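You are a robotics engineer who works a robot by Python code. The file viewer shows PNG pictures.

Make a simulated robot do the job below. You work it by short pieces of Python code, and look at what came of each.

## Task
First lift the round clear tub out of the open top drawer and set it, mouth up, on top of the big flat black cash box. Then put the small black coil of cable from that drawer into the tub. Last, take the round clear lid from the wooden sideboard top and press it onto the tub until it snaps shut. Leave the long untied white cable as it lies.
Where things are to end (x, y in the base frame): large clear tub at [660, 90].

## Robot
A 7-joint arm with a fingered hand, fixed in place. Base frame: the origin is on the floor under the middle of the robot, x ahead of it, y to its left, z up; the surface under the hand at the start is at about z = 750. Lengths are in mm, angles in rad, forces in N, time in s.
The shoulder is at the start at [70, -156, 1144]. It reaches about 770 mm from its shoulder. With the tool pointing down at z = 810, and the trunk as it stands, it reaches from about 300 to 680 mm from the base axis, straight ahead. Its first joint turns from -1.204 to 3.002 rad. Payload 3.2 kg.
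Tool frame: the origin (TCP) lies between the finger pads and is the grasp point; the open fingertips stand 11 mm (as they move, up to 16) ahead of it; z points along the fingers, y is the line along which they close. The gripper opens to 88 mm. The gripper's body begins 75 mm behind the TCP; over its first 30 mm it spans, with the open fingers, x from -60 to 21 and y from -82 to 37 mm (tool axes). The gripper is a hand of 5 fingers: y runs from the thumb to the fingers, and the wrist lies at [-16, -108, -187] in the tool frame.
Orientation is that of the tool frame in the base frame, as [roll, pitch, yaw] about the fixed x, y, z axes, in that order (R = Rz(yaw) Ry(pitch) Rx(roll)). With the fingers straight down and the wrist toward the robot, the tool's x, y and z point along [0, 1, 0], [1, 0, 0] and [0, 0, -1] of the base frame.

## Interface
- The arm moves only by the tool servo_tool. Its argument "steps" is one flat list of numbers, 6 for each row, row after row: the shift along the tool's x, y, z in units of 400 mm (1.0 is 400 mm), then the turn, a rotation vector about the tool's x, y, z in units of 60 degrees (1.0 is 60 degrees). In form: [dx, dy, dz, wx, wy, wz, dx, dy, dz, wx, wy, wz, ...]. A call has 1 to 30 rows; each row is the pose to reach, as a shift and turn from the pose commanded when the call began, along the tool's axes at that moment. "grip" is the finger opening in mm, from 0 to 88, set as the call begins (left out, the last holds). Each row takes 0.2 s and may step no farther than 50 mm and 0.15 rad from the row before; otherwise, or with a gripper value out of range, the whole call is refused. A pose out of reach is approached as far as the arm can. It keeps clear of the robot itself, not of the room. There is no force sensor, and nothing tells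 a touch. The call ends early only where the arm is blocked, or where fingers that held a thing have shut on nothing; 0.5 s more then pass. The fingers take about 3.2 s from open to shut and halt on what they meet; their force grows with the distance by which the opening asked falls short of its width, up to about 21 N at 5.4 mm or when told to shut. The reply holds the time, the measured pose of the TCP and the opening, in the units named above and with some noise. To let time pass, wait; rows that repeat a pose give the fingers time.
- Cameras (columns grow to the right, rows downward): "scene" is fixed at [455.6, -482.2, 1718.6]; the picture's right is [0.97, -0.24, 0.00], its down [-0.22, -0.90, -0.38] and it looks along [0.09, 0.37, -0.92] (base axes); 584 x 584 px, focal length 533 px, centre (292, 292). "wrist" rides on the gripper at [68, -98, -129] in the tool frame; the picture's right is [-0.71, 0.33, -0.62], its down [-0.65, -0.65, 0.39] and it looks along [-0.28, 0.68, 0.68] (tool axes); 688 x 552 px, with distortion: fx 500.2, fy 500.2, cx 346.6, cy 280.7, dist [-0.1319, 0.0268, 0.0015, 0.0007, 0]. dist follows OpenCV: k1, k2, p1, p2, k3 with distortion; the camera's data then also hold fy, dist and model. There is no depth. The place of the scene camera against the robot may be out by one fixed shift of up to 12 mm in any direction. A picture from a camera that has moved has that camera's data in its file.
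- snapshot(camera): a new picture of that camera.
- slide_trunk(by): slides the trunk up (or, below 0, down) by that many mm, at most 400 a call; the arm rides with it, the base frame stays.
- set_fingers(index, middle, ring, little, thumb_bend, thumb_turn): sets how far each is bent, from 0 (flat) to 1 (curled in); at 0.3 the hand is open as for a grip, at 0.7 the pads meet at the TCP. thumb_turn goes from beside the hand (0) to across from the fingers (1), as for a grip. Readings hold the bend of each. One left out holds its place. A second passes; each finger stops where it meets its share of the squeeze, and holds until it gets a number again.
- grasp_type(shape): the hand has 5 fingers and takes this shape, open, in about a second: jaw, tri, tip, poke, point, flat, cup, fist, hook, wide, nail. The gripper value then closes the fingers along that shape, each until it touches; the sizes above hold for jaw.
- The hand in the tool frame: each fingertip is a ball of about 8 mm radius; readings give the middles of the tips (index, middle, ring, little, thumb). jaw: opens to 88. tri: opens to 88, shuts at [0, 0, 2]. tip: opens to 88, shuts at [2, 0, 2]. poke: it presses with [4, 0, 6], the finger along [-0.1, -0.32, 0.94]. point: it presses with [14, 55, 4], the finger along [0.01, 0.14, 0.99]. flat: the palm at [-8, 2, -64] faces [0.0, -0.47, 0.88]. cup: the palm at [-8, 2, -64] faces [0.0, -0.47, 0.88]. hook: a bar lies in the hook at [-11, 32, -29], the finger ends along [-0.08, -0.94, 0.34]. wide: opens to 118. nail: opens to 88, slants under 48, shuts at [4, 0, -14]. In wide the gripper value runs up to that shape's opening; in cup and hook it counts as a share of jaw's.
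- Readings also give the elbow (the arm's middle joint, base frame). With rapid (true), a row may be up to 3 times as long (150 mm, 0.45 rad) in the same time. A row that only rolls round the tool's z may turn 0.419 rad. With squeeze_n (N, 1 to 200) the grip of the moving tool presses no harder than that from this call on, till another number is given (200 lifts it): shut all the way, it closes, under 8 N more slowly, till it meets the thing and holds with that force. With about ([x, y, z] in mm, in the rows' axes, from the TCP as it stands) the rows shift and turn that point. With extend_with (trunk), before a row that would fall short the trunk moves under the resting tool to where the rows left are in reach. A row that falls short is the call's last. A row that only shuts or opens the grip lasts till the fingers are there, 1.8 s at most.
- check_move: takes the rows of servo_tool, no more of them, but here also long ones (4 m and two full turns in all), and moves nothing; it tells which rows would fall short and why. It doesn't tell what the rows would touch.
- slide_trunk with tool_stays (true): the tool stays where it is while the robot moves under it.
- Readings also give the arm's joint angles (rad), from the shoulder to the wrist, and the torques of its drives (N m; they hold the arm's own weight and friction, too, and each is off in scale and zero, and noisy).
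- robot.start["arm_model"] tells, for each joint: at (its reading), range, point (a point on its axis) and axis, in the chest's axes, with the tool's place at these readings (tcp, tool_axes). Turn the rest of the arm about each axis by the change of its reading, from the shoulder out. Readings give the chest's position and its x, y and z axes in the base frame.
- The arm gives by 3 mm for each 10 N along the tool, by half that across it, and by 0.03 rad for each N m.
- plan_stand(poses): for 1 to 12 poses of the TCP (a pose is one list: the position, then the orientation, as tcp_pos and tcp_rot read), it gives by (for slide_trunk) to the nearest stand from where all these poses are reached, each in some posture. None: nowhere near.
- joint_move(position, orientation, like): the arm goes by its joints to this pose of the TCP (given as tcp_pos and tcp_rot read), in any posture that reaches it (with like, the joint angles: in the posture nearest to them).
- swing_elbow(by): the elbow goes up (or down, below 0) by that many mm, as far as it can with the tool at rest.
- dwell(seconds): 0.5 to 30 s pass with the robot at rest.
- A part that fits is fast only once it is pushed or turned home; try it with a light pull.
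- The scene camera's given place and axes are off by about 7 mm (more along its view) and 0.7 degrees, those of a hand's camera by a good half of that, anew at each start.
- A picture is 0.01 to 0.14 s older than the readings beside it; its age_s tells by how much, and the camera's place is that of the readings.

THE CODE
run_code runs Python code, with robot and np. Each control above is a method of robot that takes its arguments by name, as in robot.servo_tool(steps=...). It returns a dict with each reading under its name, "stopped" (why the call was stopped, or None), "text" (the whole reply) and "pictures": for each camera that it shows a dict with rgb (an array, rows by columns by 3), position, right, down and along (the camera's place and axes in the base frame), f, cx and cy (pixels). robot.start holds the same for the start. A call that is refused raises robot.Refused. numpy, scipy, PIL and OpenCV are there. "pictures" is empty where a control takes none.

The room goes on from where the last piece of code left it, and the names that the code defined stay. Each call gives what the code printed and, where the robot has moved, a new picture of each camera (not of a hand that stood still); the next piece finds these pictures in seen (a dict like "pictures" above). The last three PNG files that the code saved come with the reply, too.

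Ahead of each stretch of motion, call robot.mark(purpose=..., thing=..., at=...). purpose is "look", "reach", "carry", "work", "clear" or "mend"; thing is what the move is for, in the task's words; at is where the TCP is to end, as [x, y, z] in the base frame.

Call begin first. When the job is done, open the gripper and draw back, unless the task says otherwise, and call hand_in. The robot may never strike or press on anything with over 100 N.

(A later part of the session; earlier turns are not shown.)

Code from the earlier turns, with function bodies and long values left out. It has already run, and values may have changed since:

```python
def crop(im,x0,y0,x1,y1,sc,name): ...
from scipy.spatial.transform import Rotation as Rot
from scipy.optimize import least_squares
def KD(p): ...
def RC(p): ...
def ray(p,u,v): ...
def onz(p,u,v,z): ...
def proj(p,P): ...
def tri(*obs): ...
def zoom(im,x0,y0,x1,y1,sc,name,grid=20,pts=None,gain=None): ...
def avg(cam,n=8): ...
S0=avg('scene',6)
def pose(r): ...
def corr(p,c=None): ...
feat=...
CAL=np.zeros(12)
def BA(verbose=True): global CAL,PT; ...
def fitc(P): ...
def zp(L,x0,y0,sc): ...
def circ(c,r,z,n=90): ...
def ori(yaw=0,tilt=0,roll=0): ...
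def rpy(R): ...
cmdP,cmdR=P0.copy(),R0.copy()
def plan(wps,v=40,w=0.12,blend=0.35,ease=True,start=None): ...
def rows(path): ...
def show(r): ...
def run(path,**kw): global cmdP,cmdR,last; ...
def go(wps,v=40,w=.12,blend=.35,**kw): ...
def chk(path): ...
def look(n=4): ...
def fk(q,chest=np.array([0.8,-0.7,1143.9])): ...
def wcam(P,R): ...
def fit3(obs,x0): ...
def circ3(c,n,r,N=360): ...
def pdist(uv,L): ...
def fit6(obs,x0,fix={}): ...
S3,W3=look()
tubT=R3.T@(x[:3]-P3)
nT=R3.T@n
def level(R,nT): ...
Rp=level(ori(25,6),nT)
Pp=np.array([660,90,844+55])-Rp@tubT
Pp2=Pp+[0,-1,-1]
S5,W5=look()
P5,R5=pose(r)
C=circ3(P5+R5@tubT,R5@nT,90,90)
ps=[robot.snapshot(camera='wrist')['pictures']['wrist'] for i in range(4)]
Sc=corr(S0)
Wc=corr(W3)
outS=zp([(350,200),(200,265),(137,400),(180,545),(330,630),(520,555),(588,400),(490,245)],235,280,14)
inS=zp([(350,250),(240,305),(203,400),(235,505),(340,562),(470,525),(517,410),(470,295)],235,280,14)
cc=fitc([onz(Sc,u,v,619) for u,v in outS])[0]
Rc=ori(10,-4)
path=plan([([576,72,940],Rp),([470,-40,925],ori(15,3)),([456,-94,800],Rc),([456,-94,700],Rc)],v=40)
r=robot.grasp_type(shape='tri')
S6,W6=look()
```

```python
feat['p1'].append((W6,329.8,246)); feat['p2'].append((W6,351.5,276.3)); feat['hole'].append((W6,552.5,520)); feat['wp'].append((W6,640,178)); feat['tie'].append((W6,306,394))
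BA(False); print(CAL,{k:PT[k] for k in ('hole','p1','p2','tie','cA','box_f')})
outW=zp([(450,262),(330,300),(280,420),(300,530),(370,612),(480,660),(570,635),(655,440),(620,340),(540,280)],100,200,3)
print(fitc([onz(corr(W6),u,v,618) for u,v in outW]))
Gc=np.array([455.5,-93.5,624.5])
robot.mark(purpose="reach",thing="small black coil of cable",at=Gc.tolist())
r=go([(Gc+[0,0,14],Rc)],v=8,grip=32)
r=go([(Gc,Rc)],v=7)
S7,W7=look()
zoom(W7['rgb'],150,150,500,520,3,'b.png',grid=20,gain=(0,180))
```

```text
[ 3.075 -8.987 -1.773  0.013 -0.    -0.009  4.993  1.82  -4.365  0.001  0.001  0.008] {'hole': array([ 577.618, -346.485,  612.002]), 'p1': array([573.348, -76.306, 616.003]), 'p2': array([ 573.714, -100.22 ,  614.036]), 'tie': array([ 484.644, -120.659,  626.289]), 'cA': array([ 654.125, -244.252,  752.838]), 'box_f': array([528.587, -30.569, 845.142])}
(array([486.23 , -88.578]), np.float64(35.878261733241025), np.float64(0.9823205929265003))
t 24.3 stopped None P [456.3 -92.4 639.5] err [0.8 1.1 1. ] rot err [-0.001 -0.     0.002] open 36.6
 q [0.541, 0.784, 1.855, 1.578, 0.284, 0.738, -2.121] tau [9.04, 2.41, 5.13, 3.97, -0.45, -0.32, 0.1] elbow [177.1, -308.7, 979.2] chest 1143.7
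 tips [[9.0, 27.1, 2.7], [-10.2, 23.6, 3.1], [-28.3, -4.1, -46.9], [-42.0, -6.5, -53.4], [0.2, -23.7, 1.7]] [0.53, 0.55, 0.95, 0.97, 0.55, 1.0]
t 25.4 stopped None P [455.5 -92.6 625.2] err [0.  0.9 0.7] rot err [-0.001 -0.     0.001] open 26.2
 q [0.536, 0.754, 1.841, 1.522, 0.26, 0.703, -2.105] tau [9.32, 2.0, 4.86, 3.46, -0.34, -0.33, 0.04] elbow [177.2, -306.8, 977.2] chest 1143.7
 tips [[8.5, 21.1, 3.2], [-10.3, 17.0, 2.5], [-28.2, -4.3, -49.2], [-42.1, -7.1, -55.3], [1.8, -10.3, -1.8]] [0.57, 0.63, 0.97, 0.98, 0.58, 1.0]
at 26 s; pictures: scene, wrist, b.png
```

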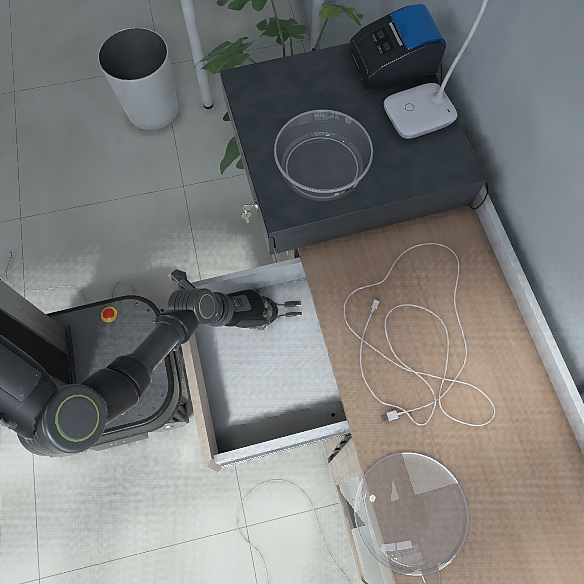

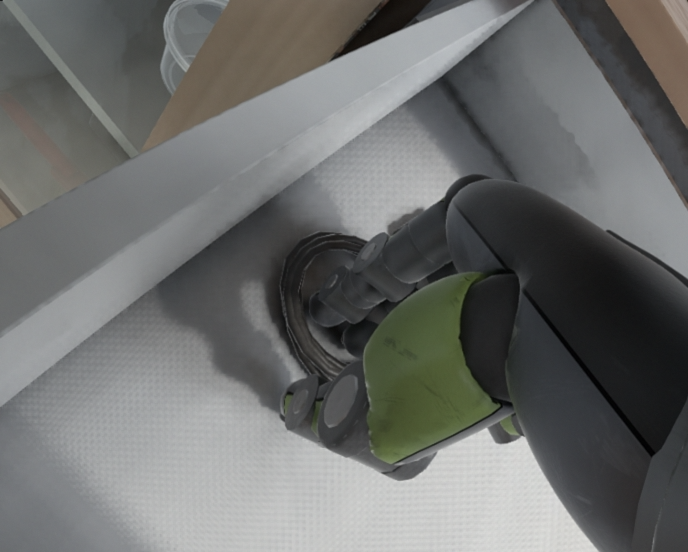

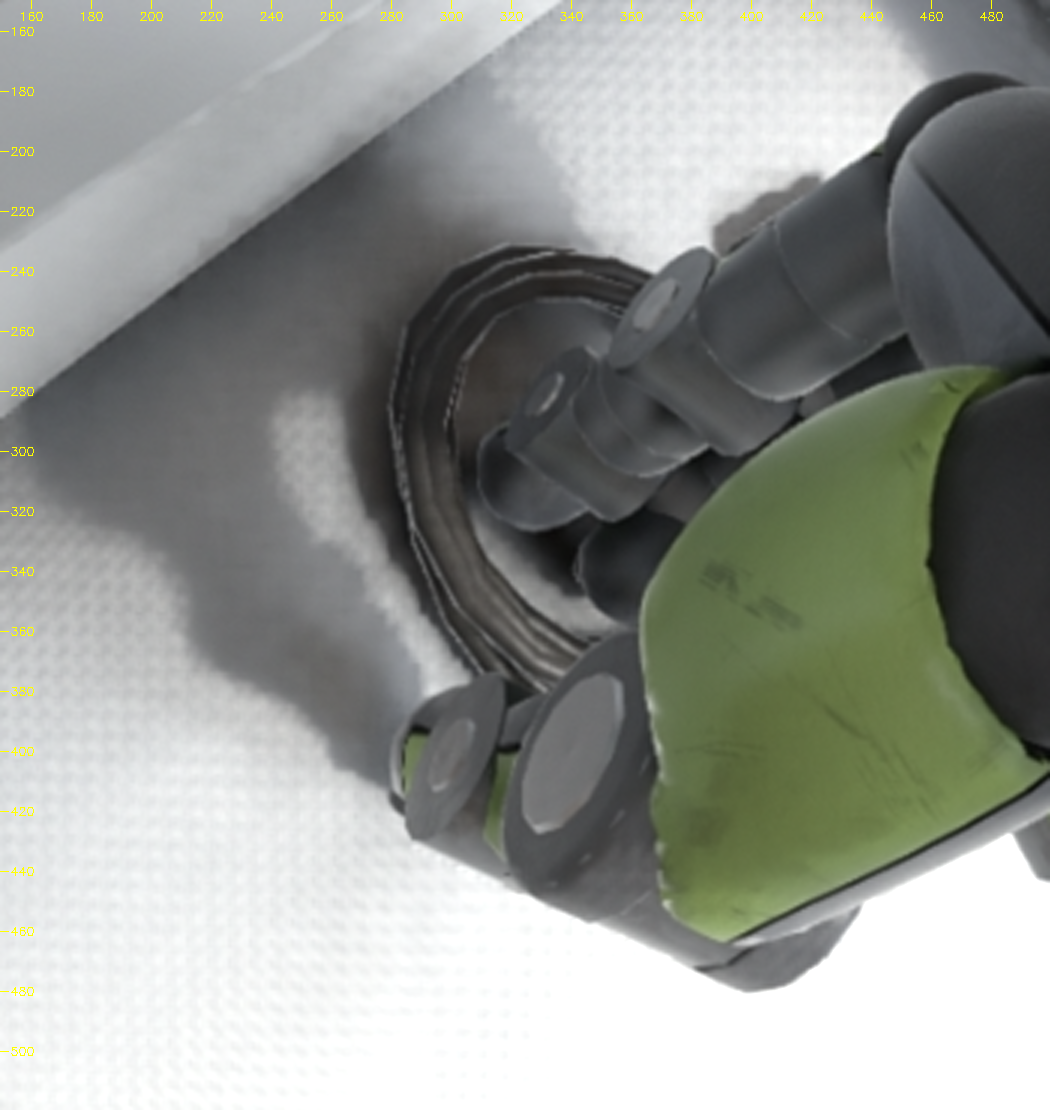

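```python
r=run([(Gc,Rc)],grip=0,squeeze_n=14)
robot.mark(purpose="carry",thing="small black coil of cable",at=[452,-96,670])
r=go([([452,-96,670],Rc)],v=12)
S8,W8=look(); r8=r; P8,R8=pose(r)
zoom(W8['rgb'],150,150,500,520,3,'b.png',grid=20,gain=(0,180))
zoom(S8['rgb'],190,250,330,360,7,'a.png',grid=10,gain=(0,200))
```

```text
t 27.3 stopped None P [455.6 -92.6 625.6] err [0.1 0.9 1.1] rot err [-0.002 -0.002  0.002] open 6.7
 q [0.534, 0.756, 1.843, 1.524, 0.258, 0.703, -2.103] tau [9.06, 2.32, 4.61, 3.29, -0.39, -0.39, 0.01] elbow [177.2, -306.8, 977.2] chest 1143.7
 tips [[9.1, 13.2, 2.1], [-10.1, 12.3, 2.7], [-28.3, -3.8, -51.0], [-40.4, -8.0, -56.5], [0.0, -11.5, 2.3]] [0.65, 0.66, 0.98, 1.0, 0.68, 1.0]
t 28.8 stopped None P [452.3 -95.7 670.3] err [0.3 0.3 0.3] rot err [-0.004 -0.001  0.004] open 3.3
 q [0.562, 0.866, 1.869, 1.716, 0.33, 0.805, -2.128] tau [9.81, 2.2, 4.85, 3.24, -0.41, -0.51, -0.03] elbow [175.4, -328.1, 997.1] chest 1144.1
 tips [[8.0, 5.9, 0.0], [-8.9, 12.1, 4.1], [-27.5, -3.2, -55.4], [-41.4, -6.0, -60.6], [0.8, -5.6, 1.6]] [0.71, 0.65, 1.0, 1.0, 0.69, 1.0]
at 29 s; pictures: scene, wrist, b.png, a.png
```

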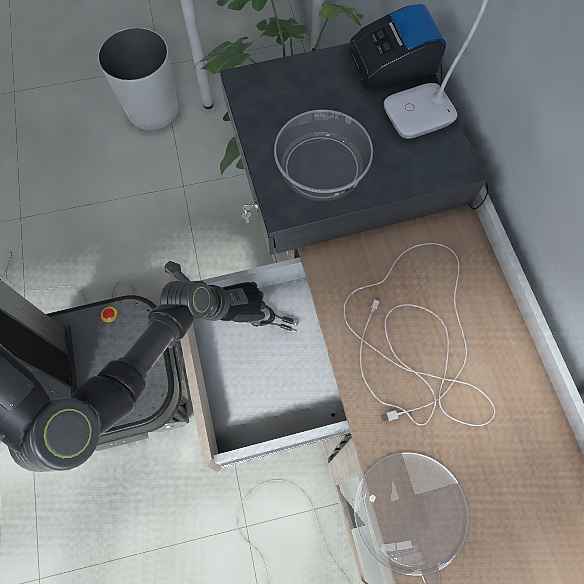

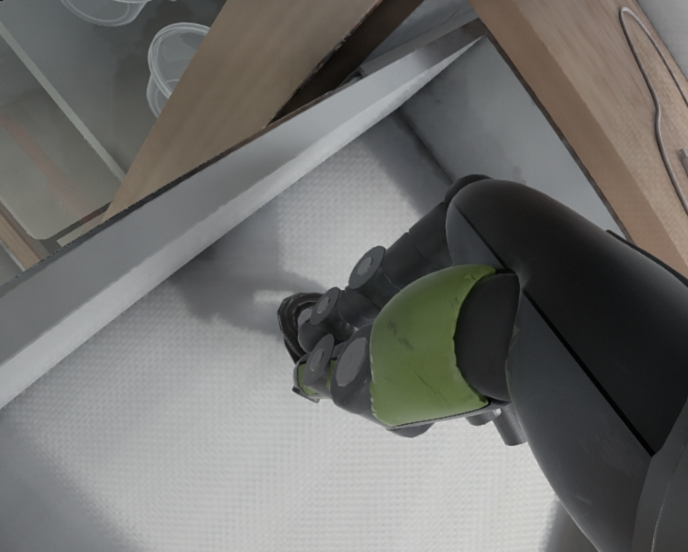

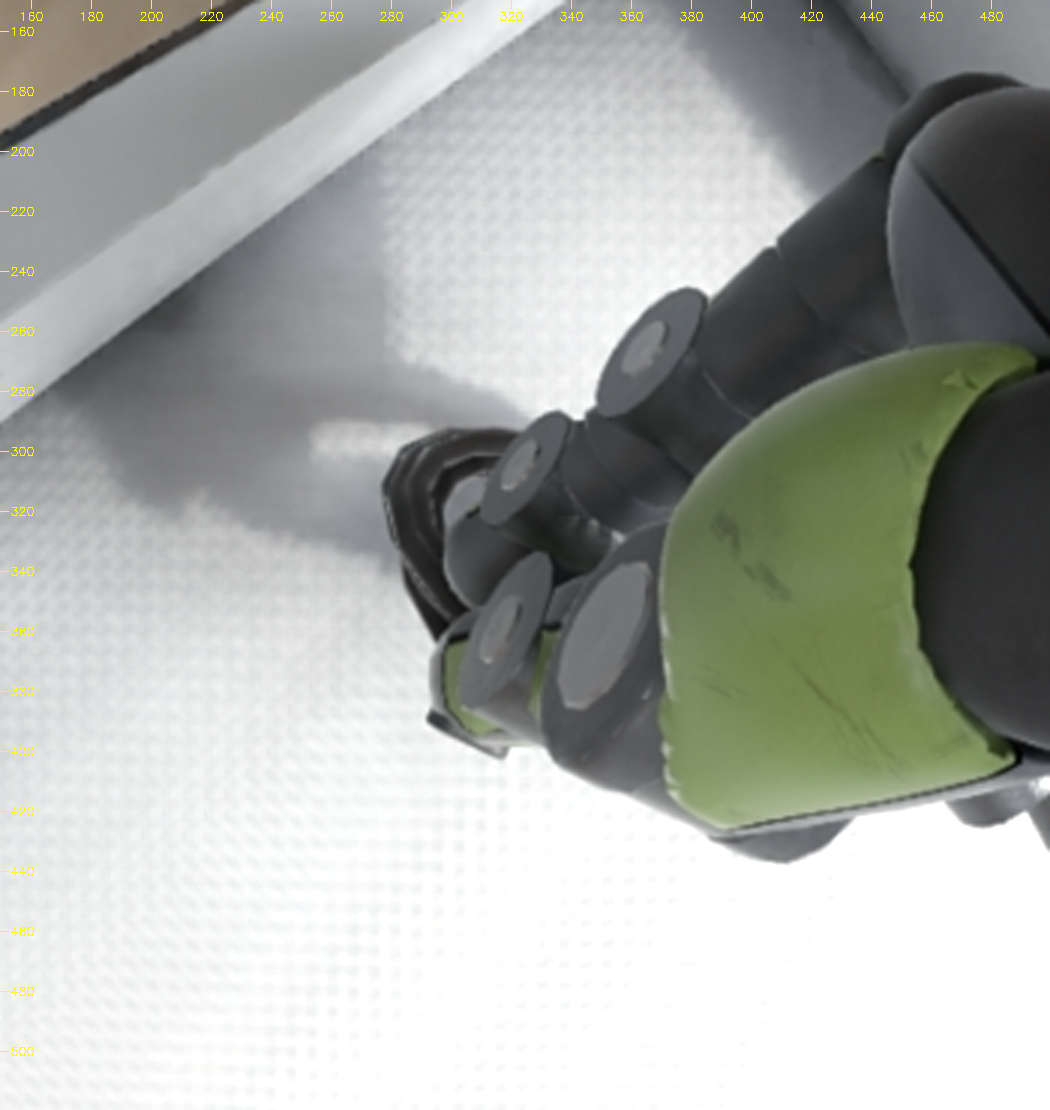

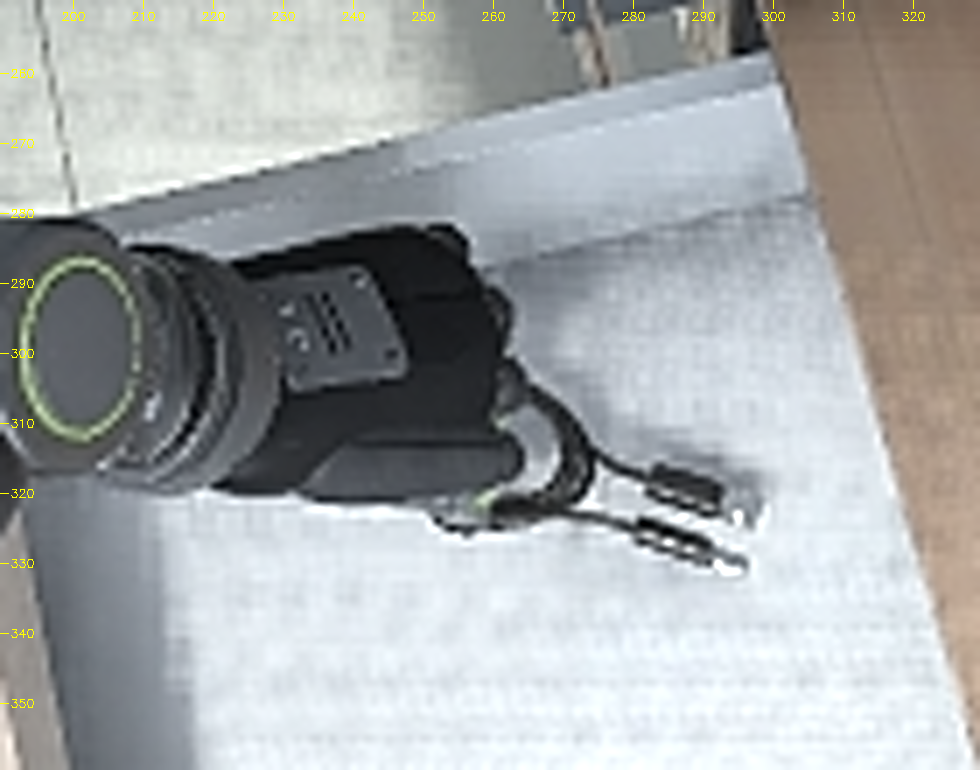

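```python
mp=np.array([[87.3,12.5,-2],[87.7,-11.5,-4]])
ringS=zp([(530,388),(562,415),(578,455),(565,490),(530,505),(500,508)],190,250,7)
ringW=zp([(500,442),(450,447),(412,480),(412,530),(430,580),(450,612)],150,150,3)
tipS=zp([(762,512),(747,568)],190,250,7)
def fitcoil(obsR,obsP,x0):
    def res(x):
        R=Rot.from_rotvec(x[3:]).as_matrix(); C=x[:3]+circ((0,0),30.5,0,180)@R.T
        return np.concatenate([pdist(proj(p,C),L)/(2 if 'dist' in p else .7) for p,L in obsR]+[((proj(p,x[:3]+mp@R.T)-np.array(L))/.7).ravel() for p,L in obsP])
    o=least_squares(res,x0,x_scale=[1,1,1,.02,.02,.02]); return o.x,np.std(o.fun)
x,e=fitcoil([(corr(S8),ringS),(corr(W8),ringW)],[(corr(S8),tipS)],[478,-105,655,0.1,.4,-.5])
R=Rot.from_rotvec(x[3:]).as_matrix(); print(x,e,x[:3]+mp@R.T)
C=x[:3]+circ((0,0),30.5,0,180)@R.T; Ct=(C-P8)@R8
for t in np.array(r8['fingertips'])[[0,1,4]]:
    d=np.linalg.norm(Ct-t,axis=1); print(t,Ct[d.argmin()],d.min())
```

```text
[ 479.861 -105.326  650.179   -0.482    0.301   -0.503] 0.3082966307282268 [[ 556.927 -142.315  628.405]
 [ 547.187 -161.705  638.861]]
[8.  5.9 0. ] [ 2.869  2.093 13.089] 14.564922555257521
[-8.9 12.1  4.1] [-9.239 -1.337  7.617] 13.89353765474393
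[ 0.8 -5.6  1.6] [-4.317 -0.678  9.517] 10.634510934678724
at 29 s; pictures: none, as the robot has not moved
```

```python
r=robot.dwell(seconds=1.5); show(r)
S9,W9=look()
a=np.concatenate([W8['rgb'][260:420,250:420],W9['rgb'][260:420,250:420]],1)
zoom(a,0,0,340,160,4,'b.png',grid=0,gain=(0,180))
a=np.concatenate([S8['rgb'][280:350,230:310],S9['rgb'][280:350,230:310]],1)
zoom(a,0,0,160,70,8,'a.png',grid=0,gain=(0,200))
```

```text
t 30.3 stopped None P [452.4 -95.7 670.2] err [0.4 0.3 0.2] rot err [-0.004 -0.001  0.004] open 1.6
 q [0.562, 0.864, 1.869, 1.716, 0.33, 0.805, -2.129] tau [9.28, 2.3, 5.22, 3.58, -0.48, -0.38, 0.04] elbow [175.4, -328.1, 997.1] chest 1144.1
 tips [[8.0, 5.9, 0.0], [-11.7, 12.2, 3.7], [-27.5, -3.2, -55.4], [-43.1, -5.5, -59.8], [0.2, -5.6, 2.1]] [0.71, 0.65, 1.0, 1.0, 0.74, 1.0]
at 30 s; pictures: scene, wrist, b.png, a.png
```

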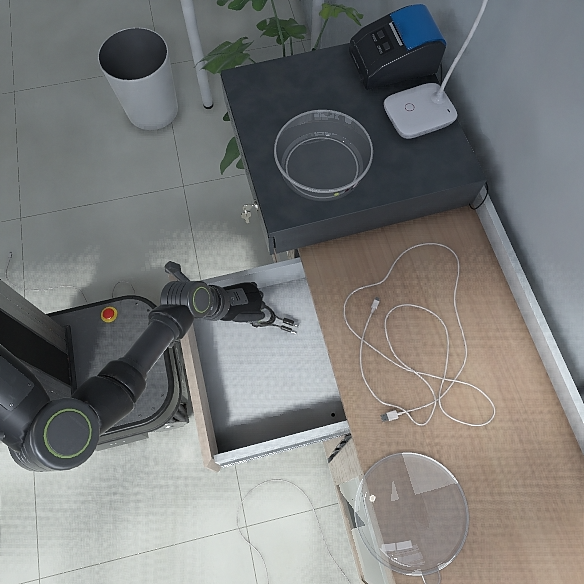

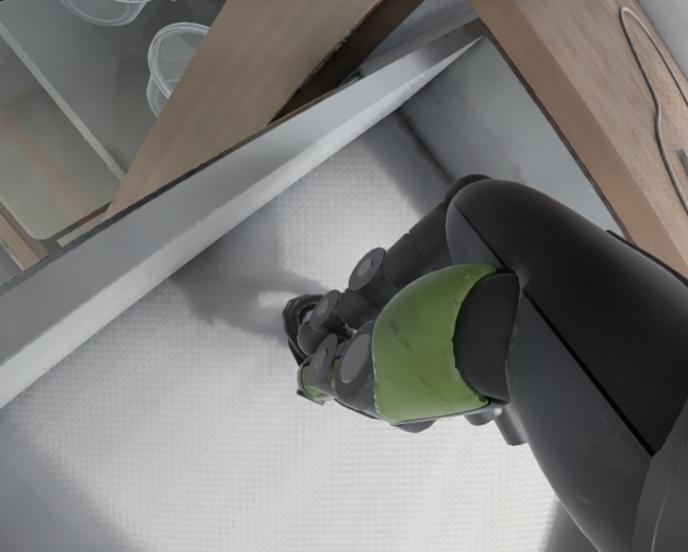

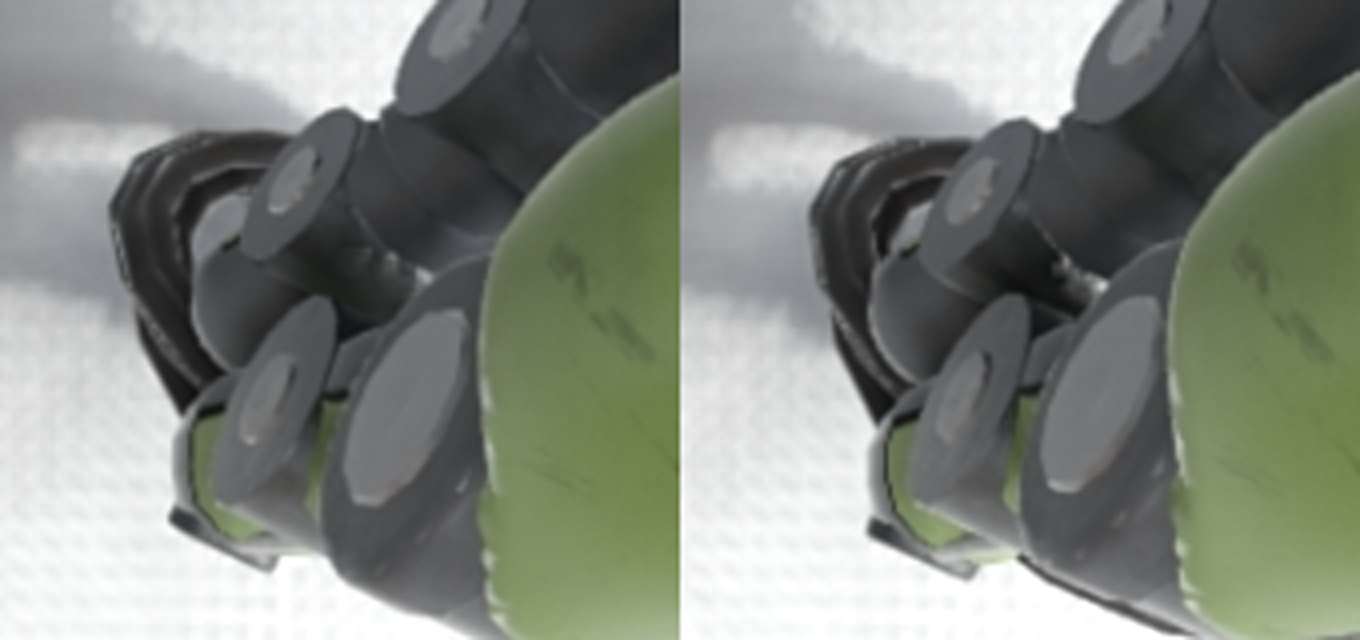

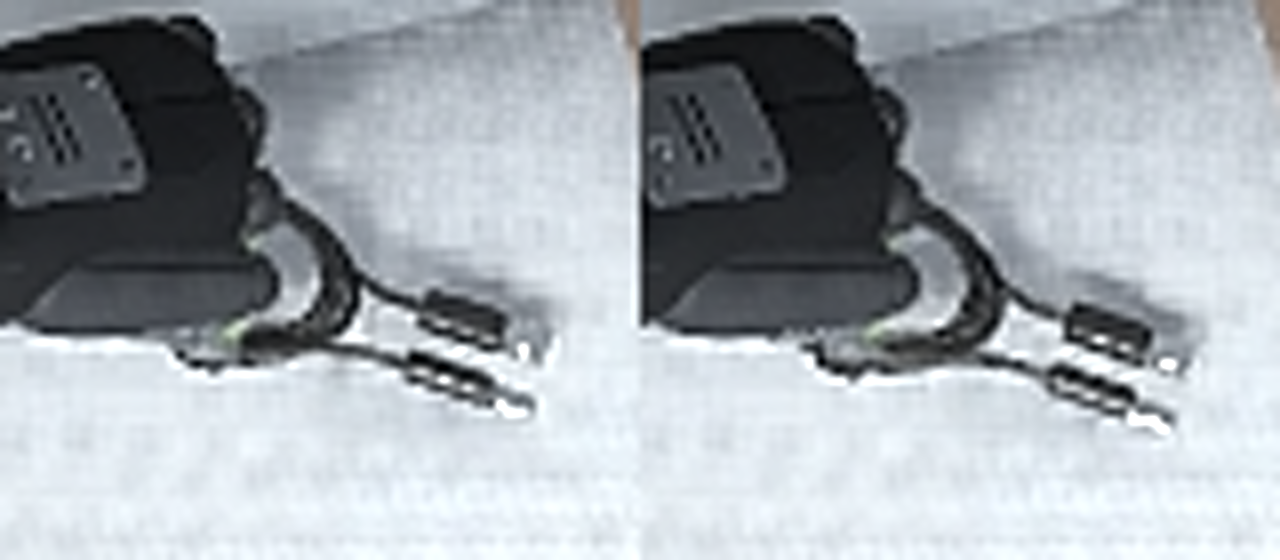

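```python
robot.mark(purpose="mend",thing="small black coil of cable",at=[450,-125,627])
r=go([([450,-122,660],Rc),([450,-125,627],Rc)],v=14)
r=run([(cmdP,cmdR)]*2,grip=88)
Rc2=ori(32,0)
r=go([([452,-125,655],Rc),([478,-134,672],Rc2)],v=12,w=.08)
S10,W10=look(); r10=r; P10,R10=pose(r)
zoom(W10['rgb'],150,190,500,552,3,'b.png',grid=20,gain=(0,220))
zoom(S10['rgb'],190,270,330,380,7,'a.png',grid=10,gain=(0,200))
```

```text
t 32.0 stopped None P [ 450.2 -126.2  631.4] err [ 0.2 -1.2  4.4] rot err [-0.002 -0.004 -0.   ] open 0.0
 q [0.522, 0.857, 1.855, 1.573, 0.3, 0.654, -2.131] tau [5.92, 2.78, 2.47, 2.34, 0.0, -0.23, 0.02] elbow [166.6, -324.6, 990.0] chest 1143.3
 tips [[8.6, 2.2, -0.8], [-9.9, 6.8, 3.4], [-27.5, -3.2, -55.4], [-43.1, -5.5, -59.8], [-2.3, -2.6, 0.1]] [0.72, 0.71, 1.0, 1.0, 0.72, 1.0]
t 33.6 stopped None P [ 449.9 -124.9  630.2] err [-0.1  0.1  3.2] rot err [-0.002 -0.006  0.002] open 87.4
 q [0.517, 0.853, 1.855, 1.567, 0.29, 0.649, -2.126] tau [8.03, 2.64, 4.0, 3.0, -0.19, -0.14, -0.01] elbow [168.5, -323.4, 989.1] chest 1143.9
 tips [[8.5, 56.7, -4.4], [-9.4, 52.3, 3.2], [-27.9, -4.6, -48.0], [-41.8, -5.7, -53.2], [-0.2, -52.9, 2.2]] [0.24, 0.3, 0.95, 0.96, 0.28, 0.97]
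t 35.8 stopped None P [ 478.5 -133.4  673.4] err [0.5 0.6 1.4] rot err [ 0.001 -0.002  0.005] open 84.9
 q [0.853, 0.979, 1.571, 1.559, 0.857, 0.36, -2.768] tau [10.76, 2.83, 5.13, 1.54, -0.02, -0.77, -0.03] elbow [193.9, -346.6, 1035.1] chest 1142.4
 tips [[9.8, 47.0, 0.1], [-8.7, 51.1, 3.5], [-27.9, -4.6, -48.0], [-41.8, -5.7, -53.2], [-0.2, -52.9, 2.2]] [0.32, 0.31, 0.95, 0.96, 0.28, 0.97]
at 36 s; pictures: scene, wrist, b.png, a.png
```

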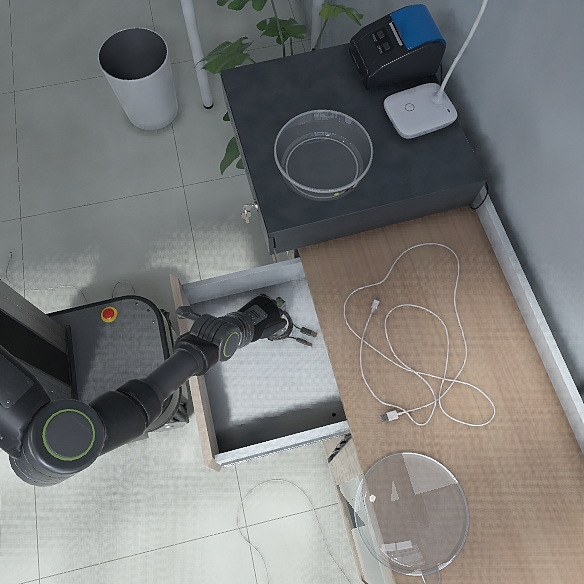

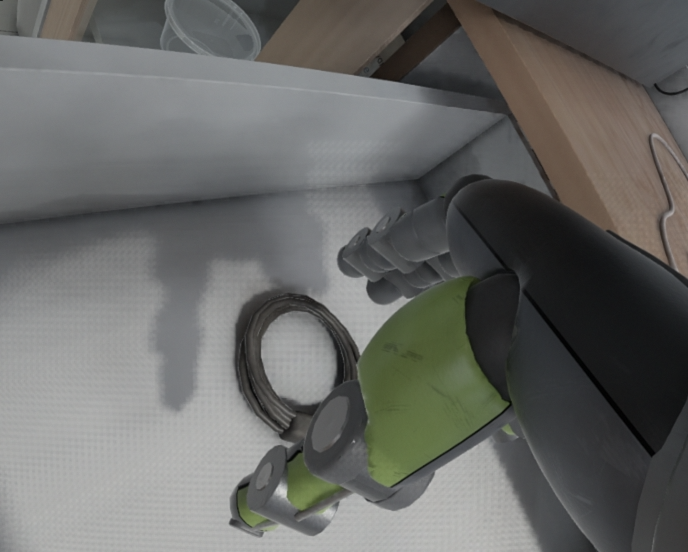

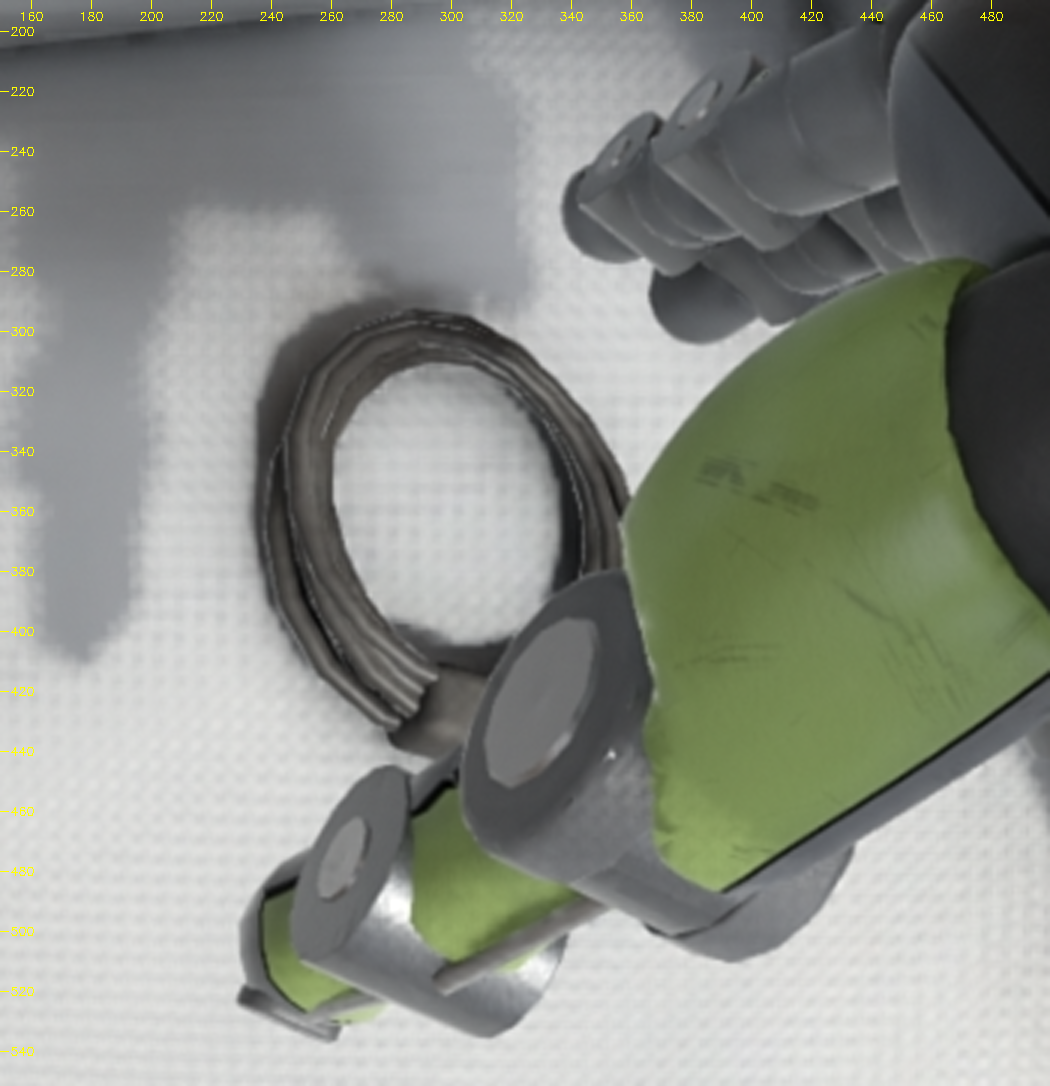

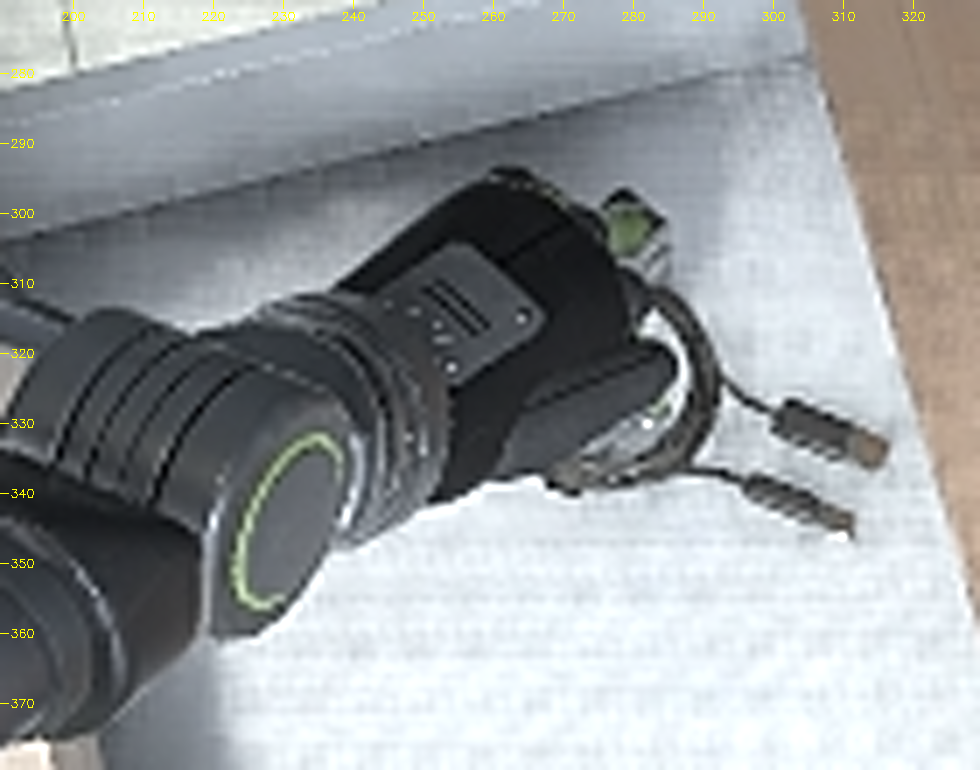

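```python
Sc=corr(S10);Wc=corr(W10)
oS=zp([(665,285),(700,320),(721,385),(710,440),(675,472),(630,489)],190,270,7)
oW=zp([(420,310),(340,337),(300,385),(266,490),(275,590),(320,680),(385,728),(510,345),(580,425),(625,500)],150,190,3)
print(fit3([(Sc,oS),(Wc,oW)],[513,-130,618,35])); print(fitc([onz(Wc,u,v,618) for u,v in oW]),fitc([onz(Sc,u,v,618) for u,v in oS]))
print([onz(Sc,u,v,616) for u,v in zp([(885,455),(853,530)],190,270,7)],'tie',onz(Wc,298,427,622))
```

```text
(array([ 511.004, -130.684,  618.088,   36.011]), np.float64(0.8495424800405544))
(array([ 511.063, -130.748]), np.float64(36.06827514812419), np.float64(0.922906382087443)) (array([ 511.6  , -130.761]), np.float64(35.61378614557607), np.float64(0.696225303094021))
[array([ 588.701, -174.059,  616.   ]), array([ 572.979, -194.723,  616.   ])] tie [ 490.865 -154.756  622.   ]
at 36 s; pictures: none, as the robot has not moved
```

```python
Rc3=ori(25,0)@Rot.from_euler('y',-3,degrees=True).as_matrix()
Gc=np.array([512,-130.5,622])
robot.mark(purpose="mend",thing="small black coil of cable",at=Gc.tolist())
r=go([(Gc+[-1,0,26],Rc3),(Gc,Rc3)],v=12,w=.06)
S11,W11=look()
zoom(W11['rgb'],150,190,500,552,3,'b.png',grid=20,gain=(0,220))
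```

```text
t 37.6 stopped None P [ 512.1 -128.8  623.3] err [0.1 1.7 1.3] rot err [ 0.001 -0.003  0.001] open 84.9
 q [0.792, 0.742, 1.59, 1.251, 0.586, 0.342, -2.489] tau [10.37, 2.97, 4.82, 2.17, -0.18, -0.5, 0.05] elbow [212.2, -303.0, 1001.4] chest 1142.6
 tips [[9.8, 47.0, 0.1], [-8.7, 51.1, 3.5], [-27.9, -4.6, -48.0], [-41.8, -5.7, -53.2], [-0.2, -52.9, 2.2]] [0.32, 0.31, 0.95, 0.96, 0.28, 0.97]
at 38 s; pictures: scene, wrist, b.png
```

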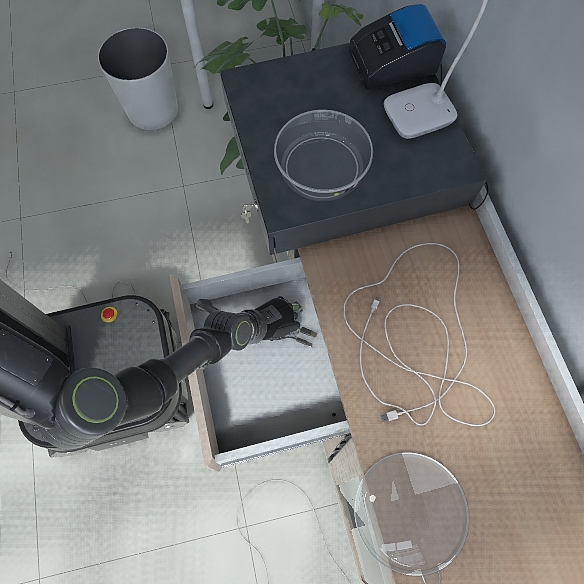

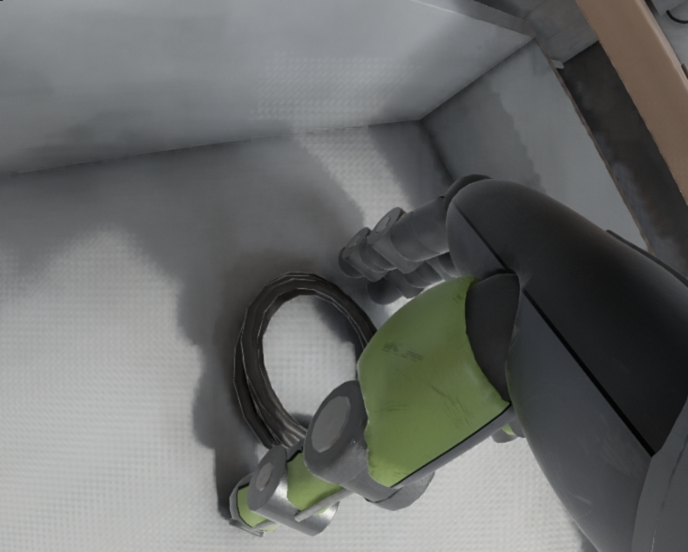

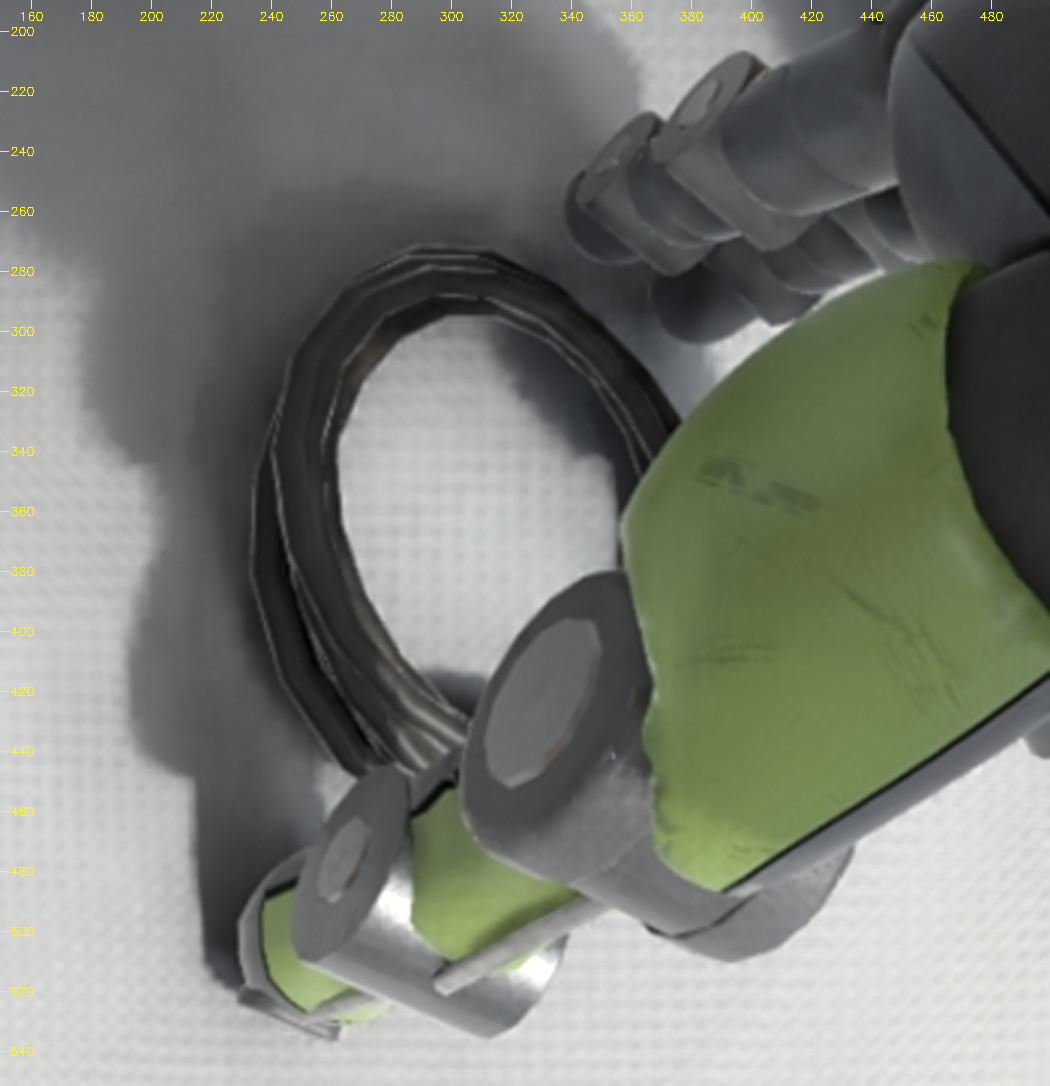

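```python
Gc2=Gc+[0.5,-2.5,-2]
r=run([(Gc2,Rc3)])
r=run([(Gc2,Rc3)],grip=0,squeeze_n=10)
robot.mark(purpose="carry",thing="small black coil of cable",at=[478,-125,680])
r=go([(Gc2+[-2,0,16],Rc3),([478,-125,680],Rc3)],v=14)
S12,W12=look(); r12=r; P12,R12=pose(r)
zoom(W12['rgb'],150,190,500,552,3,'b.png',grid=20,gain=(0,220))
zoom(S12['rgb'],190,270,330,380,7,'a.png',grid=10,gain=(0,200))
```

```text
t 38.0 stopped None P [ 513.1 -132.   620.7] err [0.6 1.  0.7] rot err [-0.    -0.003  0.001] open 84.9
 q [0.798, 0.74, 1.581, 1.236, 0.597, 0.33, -2.496] tau [11.84, 1.82, 4.85, 1.43, -0.09, -0.65, -0.02] elbow [215.3, -301.7, 1000.8] chest 1142.6
 tips [[9.8, 47.0, 0.1], [-8.7, 51.1, 3.5], [-27.9, -4.6, -48.0], [-41.8, -5.7, -53.2], [-0.2, -52.9, 2.2]] [0.32, 0.31, 0.95, 0.96, 0.28, 0.97]
t 40.0 stopped None P [ 512.6 -132.5  621.2] err [0.1 0.5 1.2] rot err [-0.    -0.003  0.001] open 67.1
 q [0.796, 0.744, 1.583, 1.241, 0.593, 0.332, -2.494] tau [11.18, 1.63, 4.85, 0.84, -0.07, -0.5, 0.01] elbow [213.5, -304.4, 1001.5] chest 1142.6
 tips [[10.2, 35.5, 2.0], [-9.3, 33.1, 3.8], [-27.8, -4.7, -51.9], [-40.7, -6.1, -55.7], [0.1, -46.8, 1.7]] [0.47, 0.47, 0.98, 0.99, 0.37, 0.98]
t 41.7 stopped None P [ 476.9 -124.8  681.7] err [-1.1  0.2  1.7] rot err [ 0.    -0.005  0.001] open 63.8
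 q [0.768, 0.969, 1.67, 1.658, 0.485, 0.527, -2.389] tau [10.5, 2.89, 5.57, 2.45, -0.21, -0.54, -0.05] elbow [187.4, -347.3, 1028.9] chest 1142.8
 tips [[10.2, 35.5, 2.0], [-10.4, 32.9, 3.3], [-27.7, -3.3, -55.9], [-41.1, -4.3, -60.1], [0.1, -46.8, 1.7]] [0.45, 0.47, 1.0, 1.0, 0.37, 0.98]
at 42 s; pictures: scene, wrist, b.png, a.png
```

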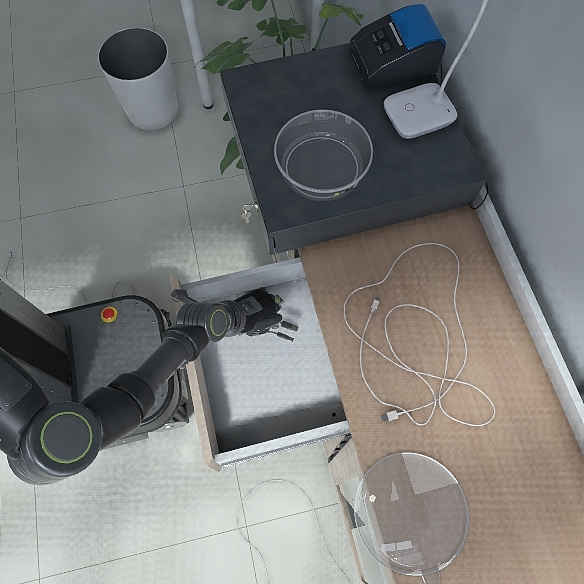

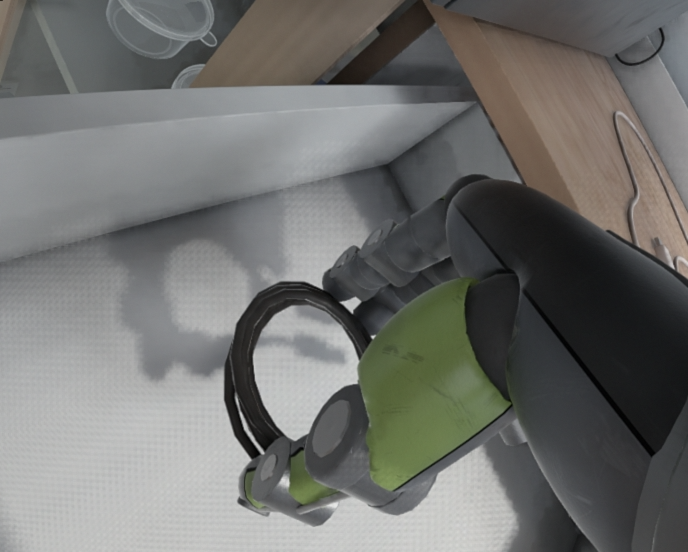

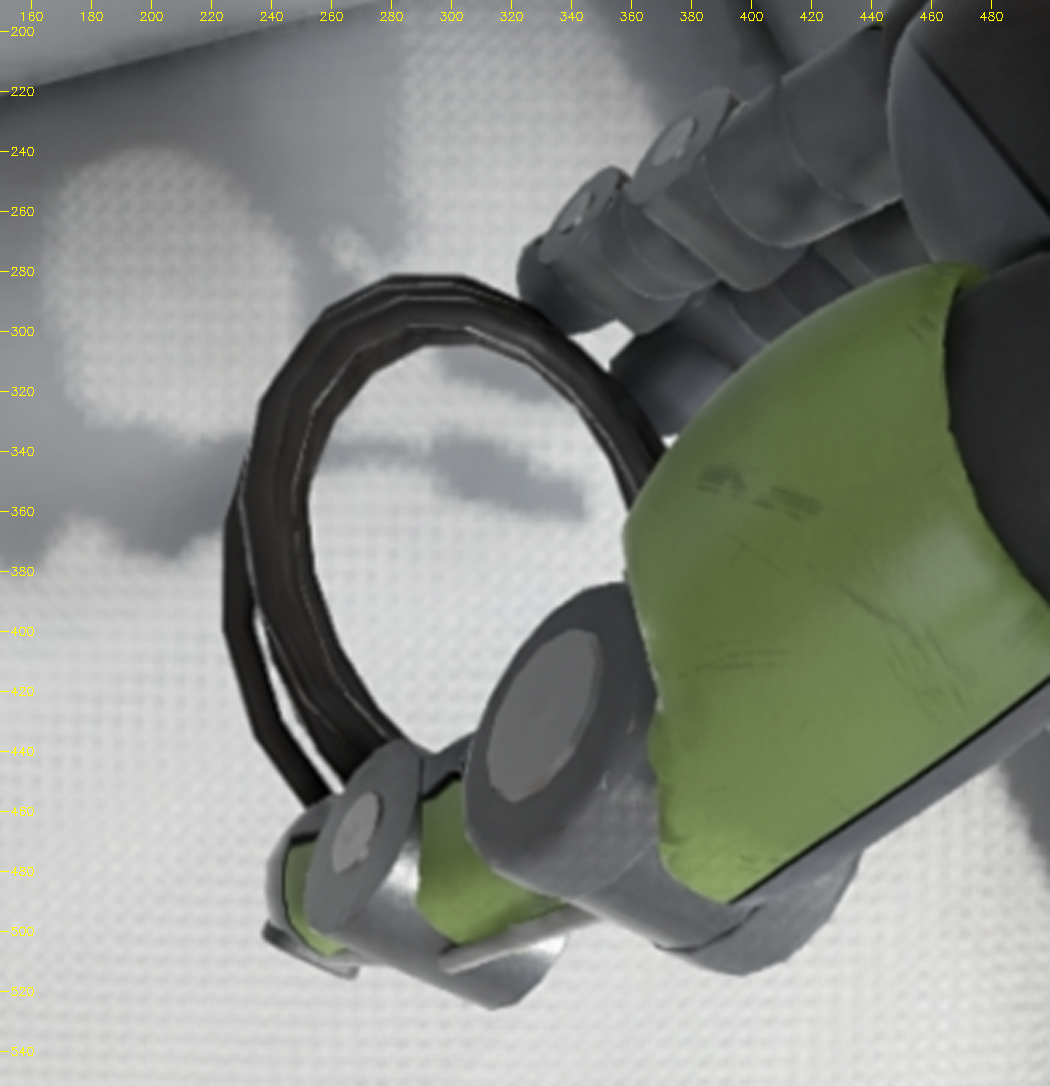

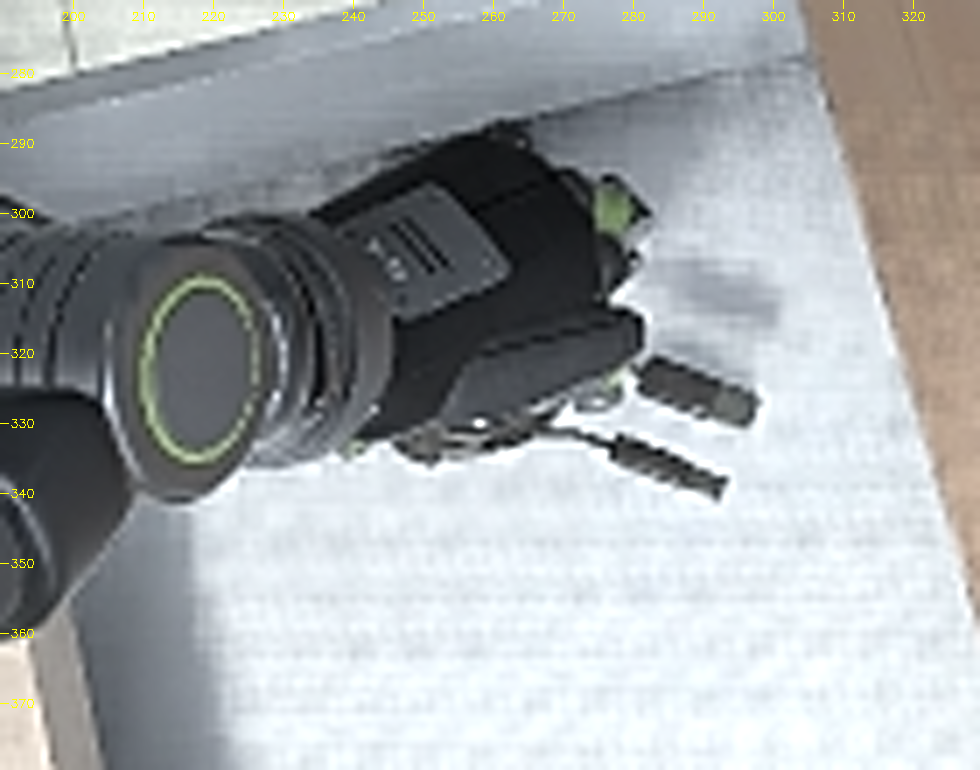

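```python
rimS6=zp([(550,243),(430,268),(330,333),(275,430),(272,510),(310,615),(400,690),(560,730),(700,698),(800,620),(850,510),(835,400),(770,312),(670,260)],230,70,6)
tubC,rr,e=fitc([onz(corr(S6),u,v,898) for u,v in rimS6]); print(tubC,rr,e)
pt=np.array([onz(corr(S12),u,v,675) for u,v in zp([(757,413),(725,488)],190,270,7)])
rc=P12+R12@np.array([0,-6,5]); ax=pt.mean(0)-rc; print(pt,rc,ax,np.linalg.norm(ax)); ax[2]=0; ax/=np.linalg.norm(ax)
Dc=np.array([tubC[0],tubC[1],0])-22*ax-R12@np.array([0,-6,0]); Dc[2]=857; print(Dc)
robot.mark(purpose="carry",thing="small black coil of cable",at=Dc.tolist())
path=plan([([478,-122,800],Rc3),([545,-85,925],Rc3),(Dc+[-25,-45,100],Rc3),(Dc+[0,0,70],Rc3)],v=34)
chk(path)
r=run(path)
S13,W13=look(); r13=r; P13,R13=pose(r)
zoom(W13['rgb'],100,100,560,552,2.5,'b.png',grid=20,gain=(0,180),pts=[proj(corr(W13),circ(tubC,rr,898))])
zoom(S13['rgb'],230,70,420,240,6,'a.png',grid=10,gain=(20,180))
```

```text
[661.43   87.422] 90.30482418119104 1.0060750906750278
[[ 548.786 -169.453  675.   ]
 [ 534.095 -189.262  675.   ]] [ 471.6   -127.577  676.68 ] [ 69.841 -51.781  -1.68 ] 86.95849449989464
[649.192 103.067 857.   ]
every row is in reach
fingertips at the last pose, as now bent (base frame): [[676.0, 128.0, 925.0], [683.0, 109.0, 925.0], [656.0, 80.0, 985.0], [660.0, 67.0, 990.0], [606.0, 84.0, 926.0]]
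t 45.4 stopped None P [648.  104.8 927.5] err [-1.192  1.733  0.5  ] rot err [-0.001 -0.002  0.001] open 63.8
 q [1.412, 0.042, 1.777, 0.841, 1.033, 1.023, -2.745] tau [15.69, -0.63, 4.52, 1.7, -0.34, -0.85, 0.06] elbow [318.7, -137.7, 1109.0] chest 1144.1
 tips [[10.2, 35.5, 2.0], [-10.4, 32.9, 3.3], [-27.7, -3.3, -55.9], [-43.3, -4.7, -59.8], [0.1, -46.8, 1.7]] [0.45, 0.47, 1.0, 1.0, 0.37, 0.98]
at 45 s; pictures: scene, wrist, b.png, a.png
```

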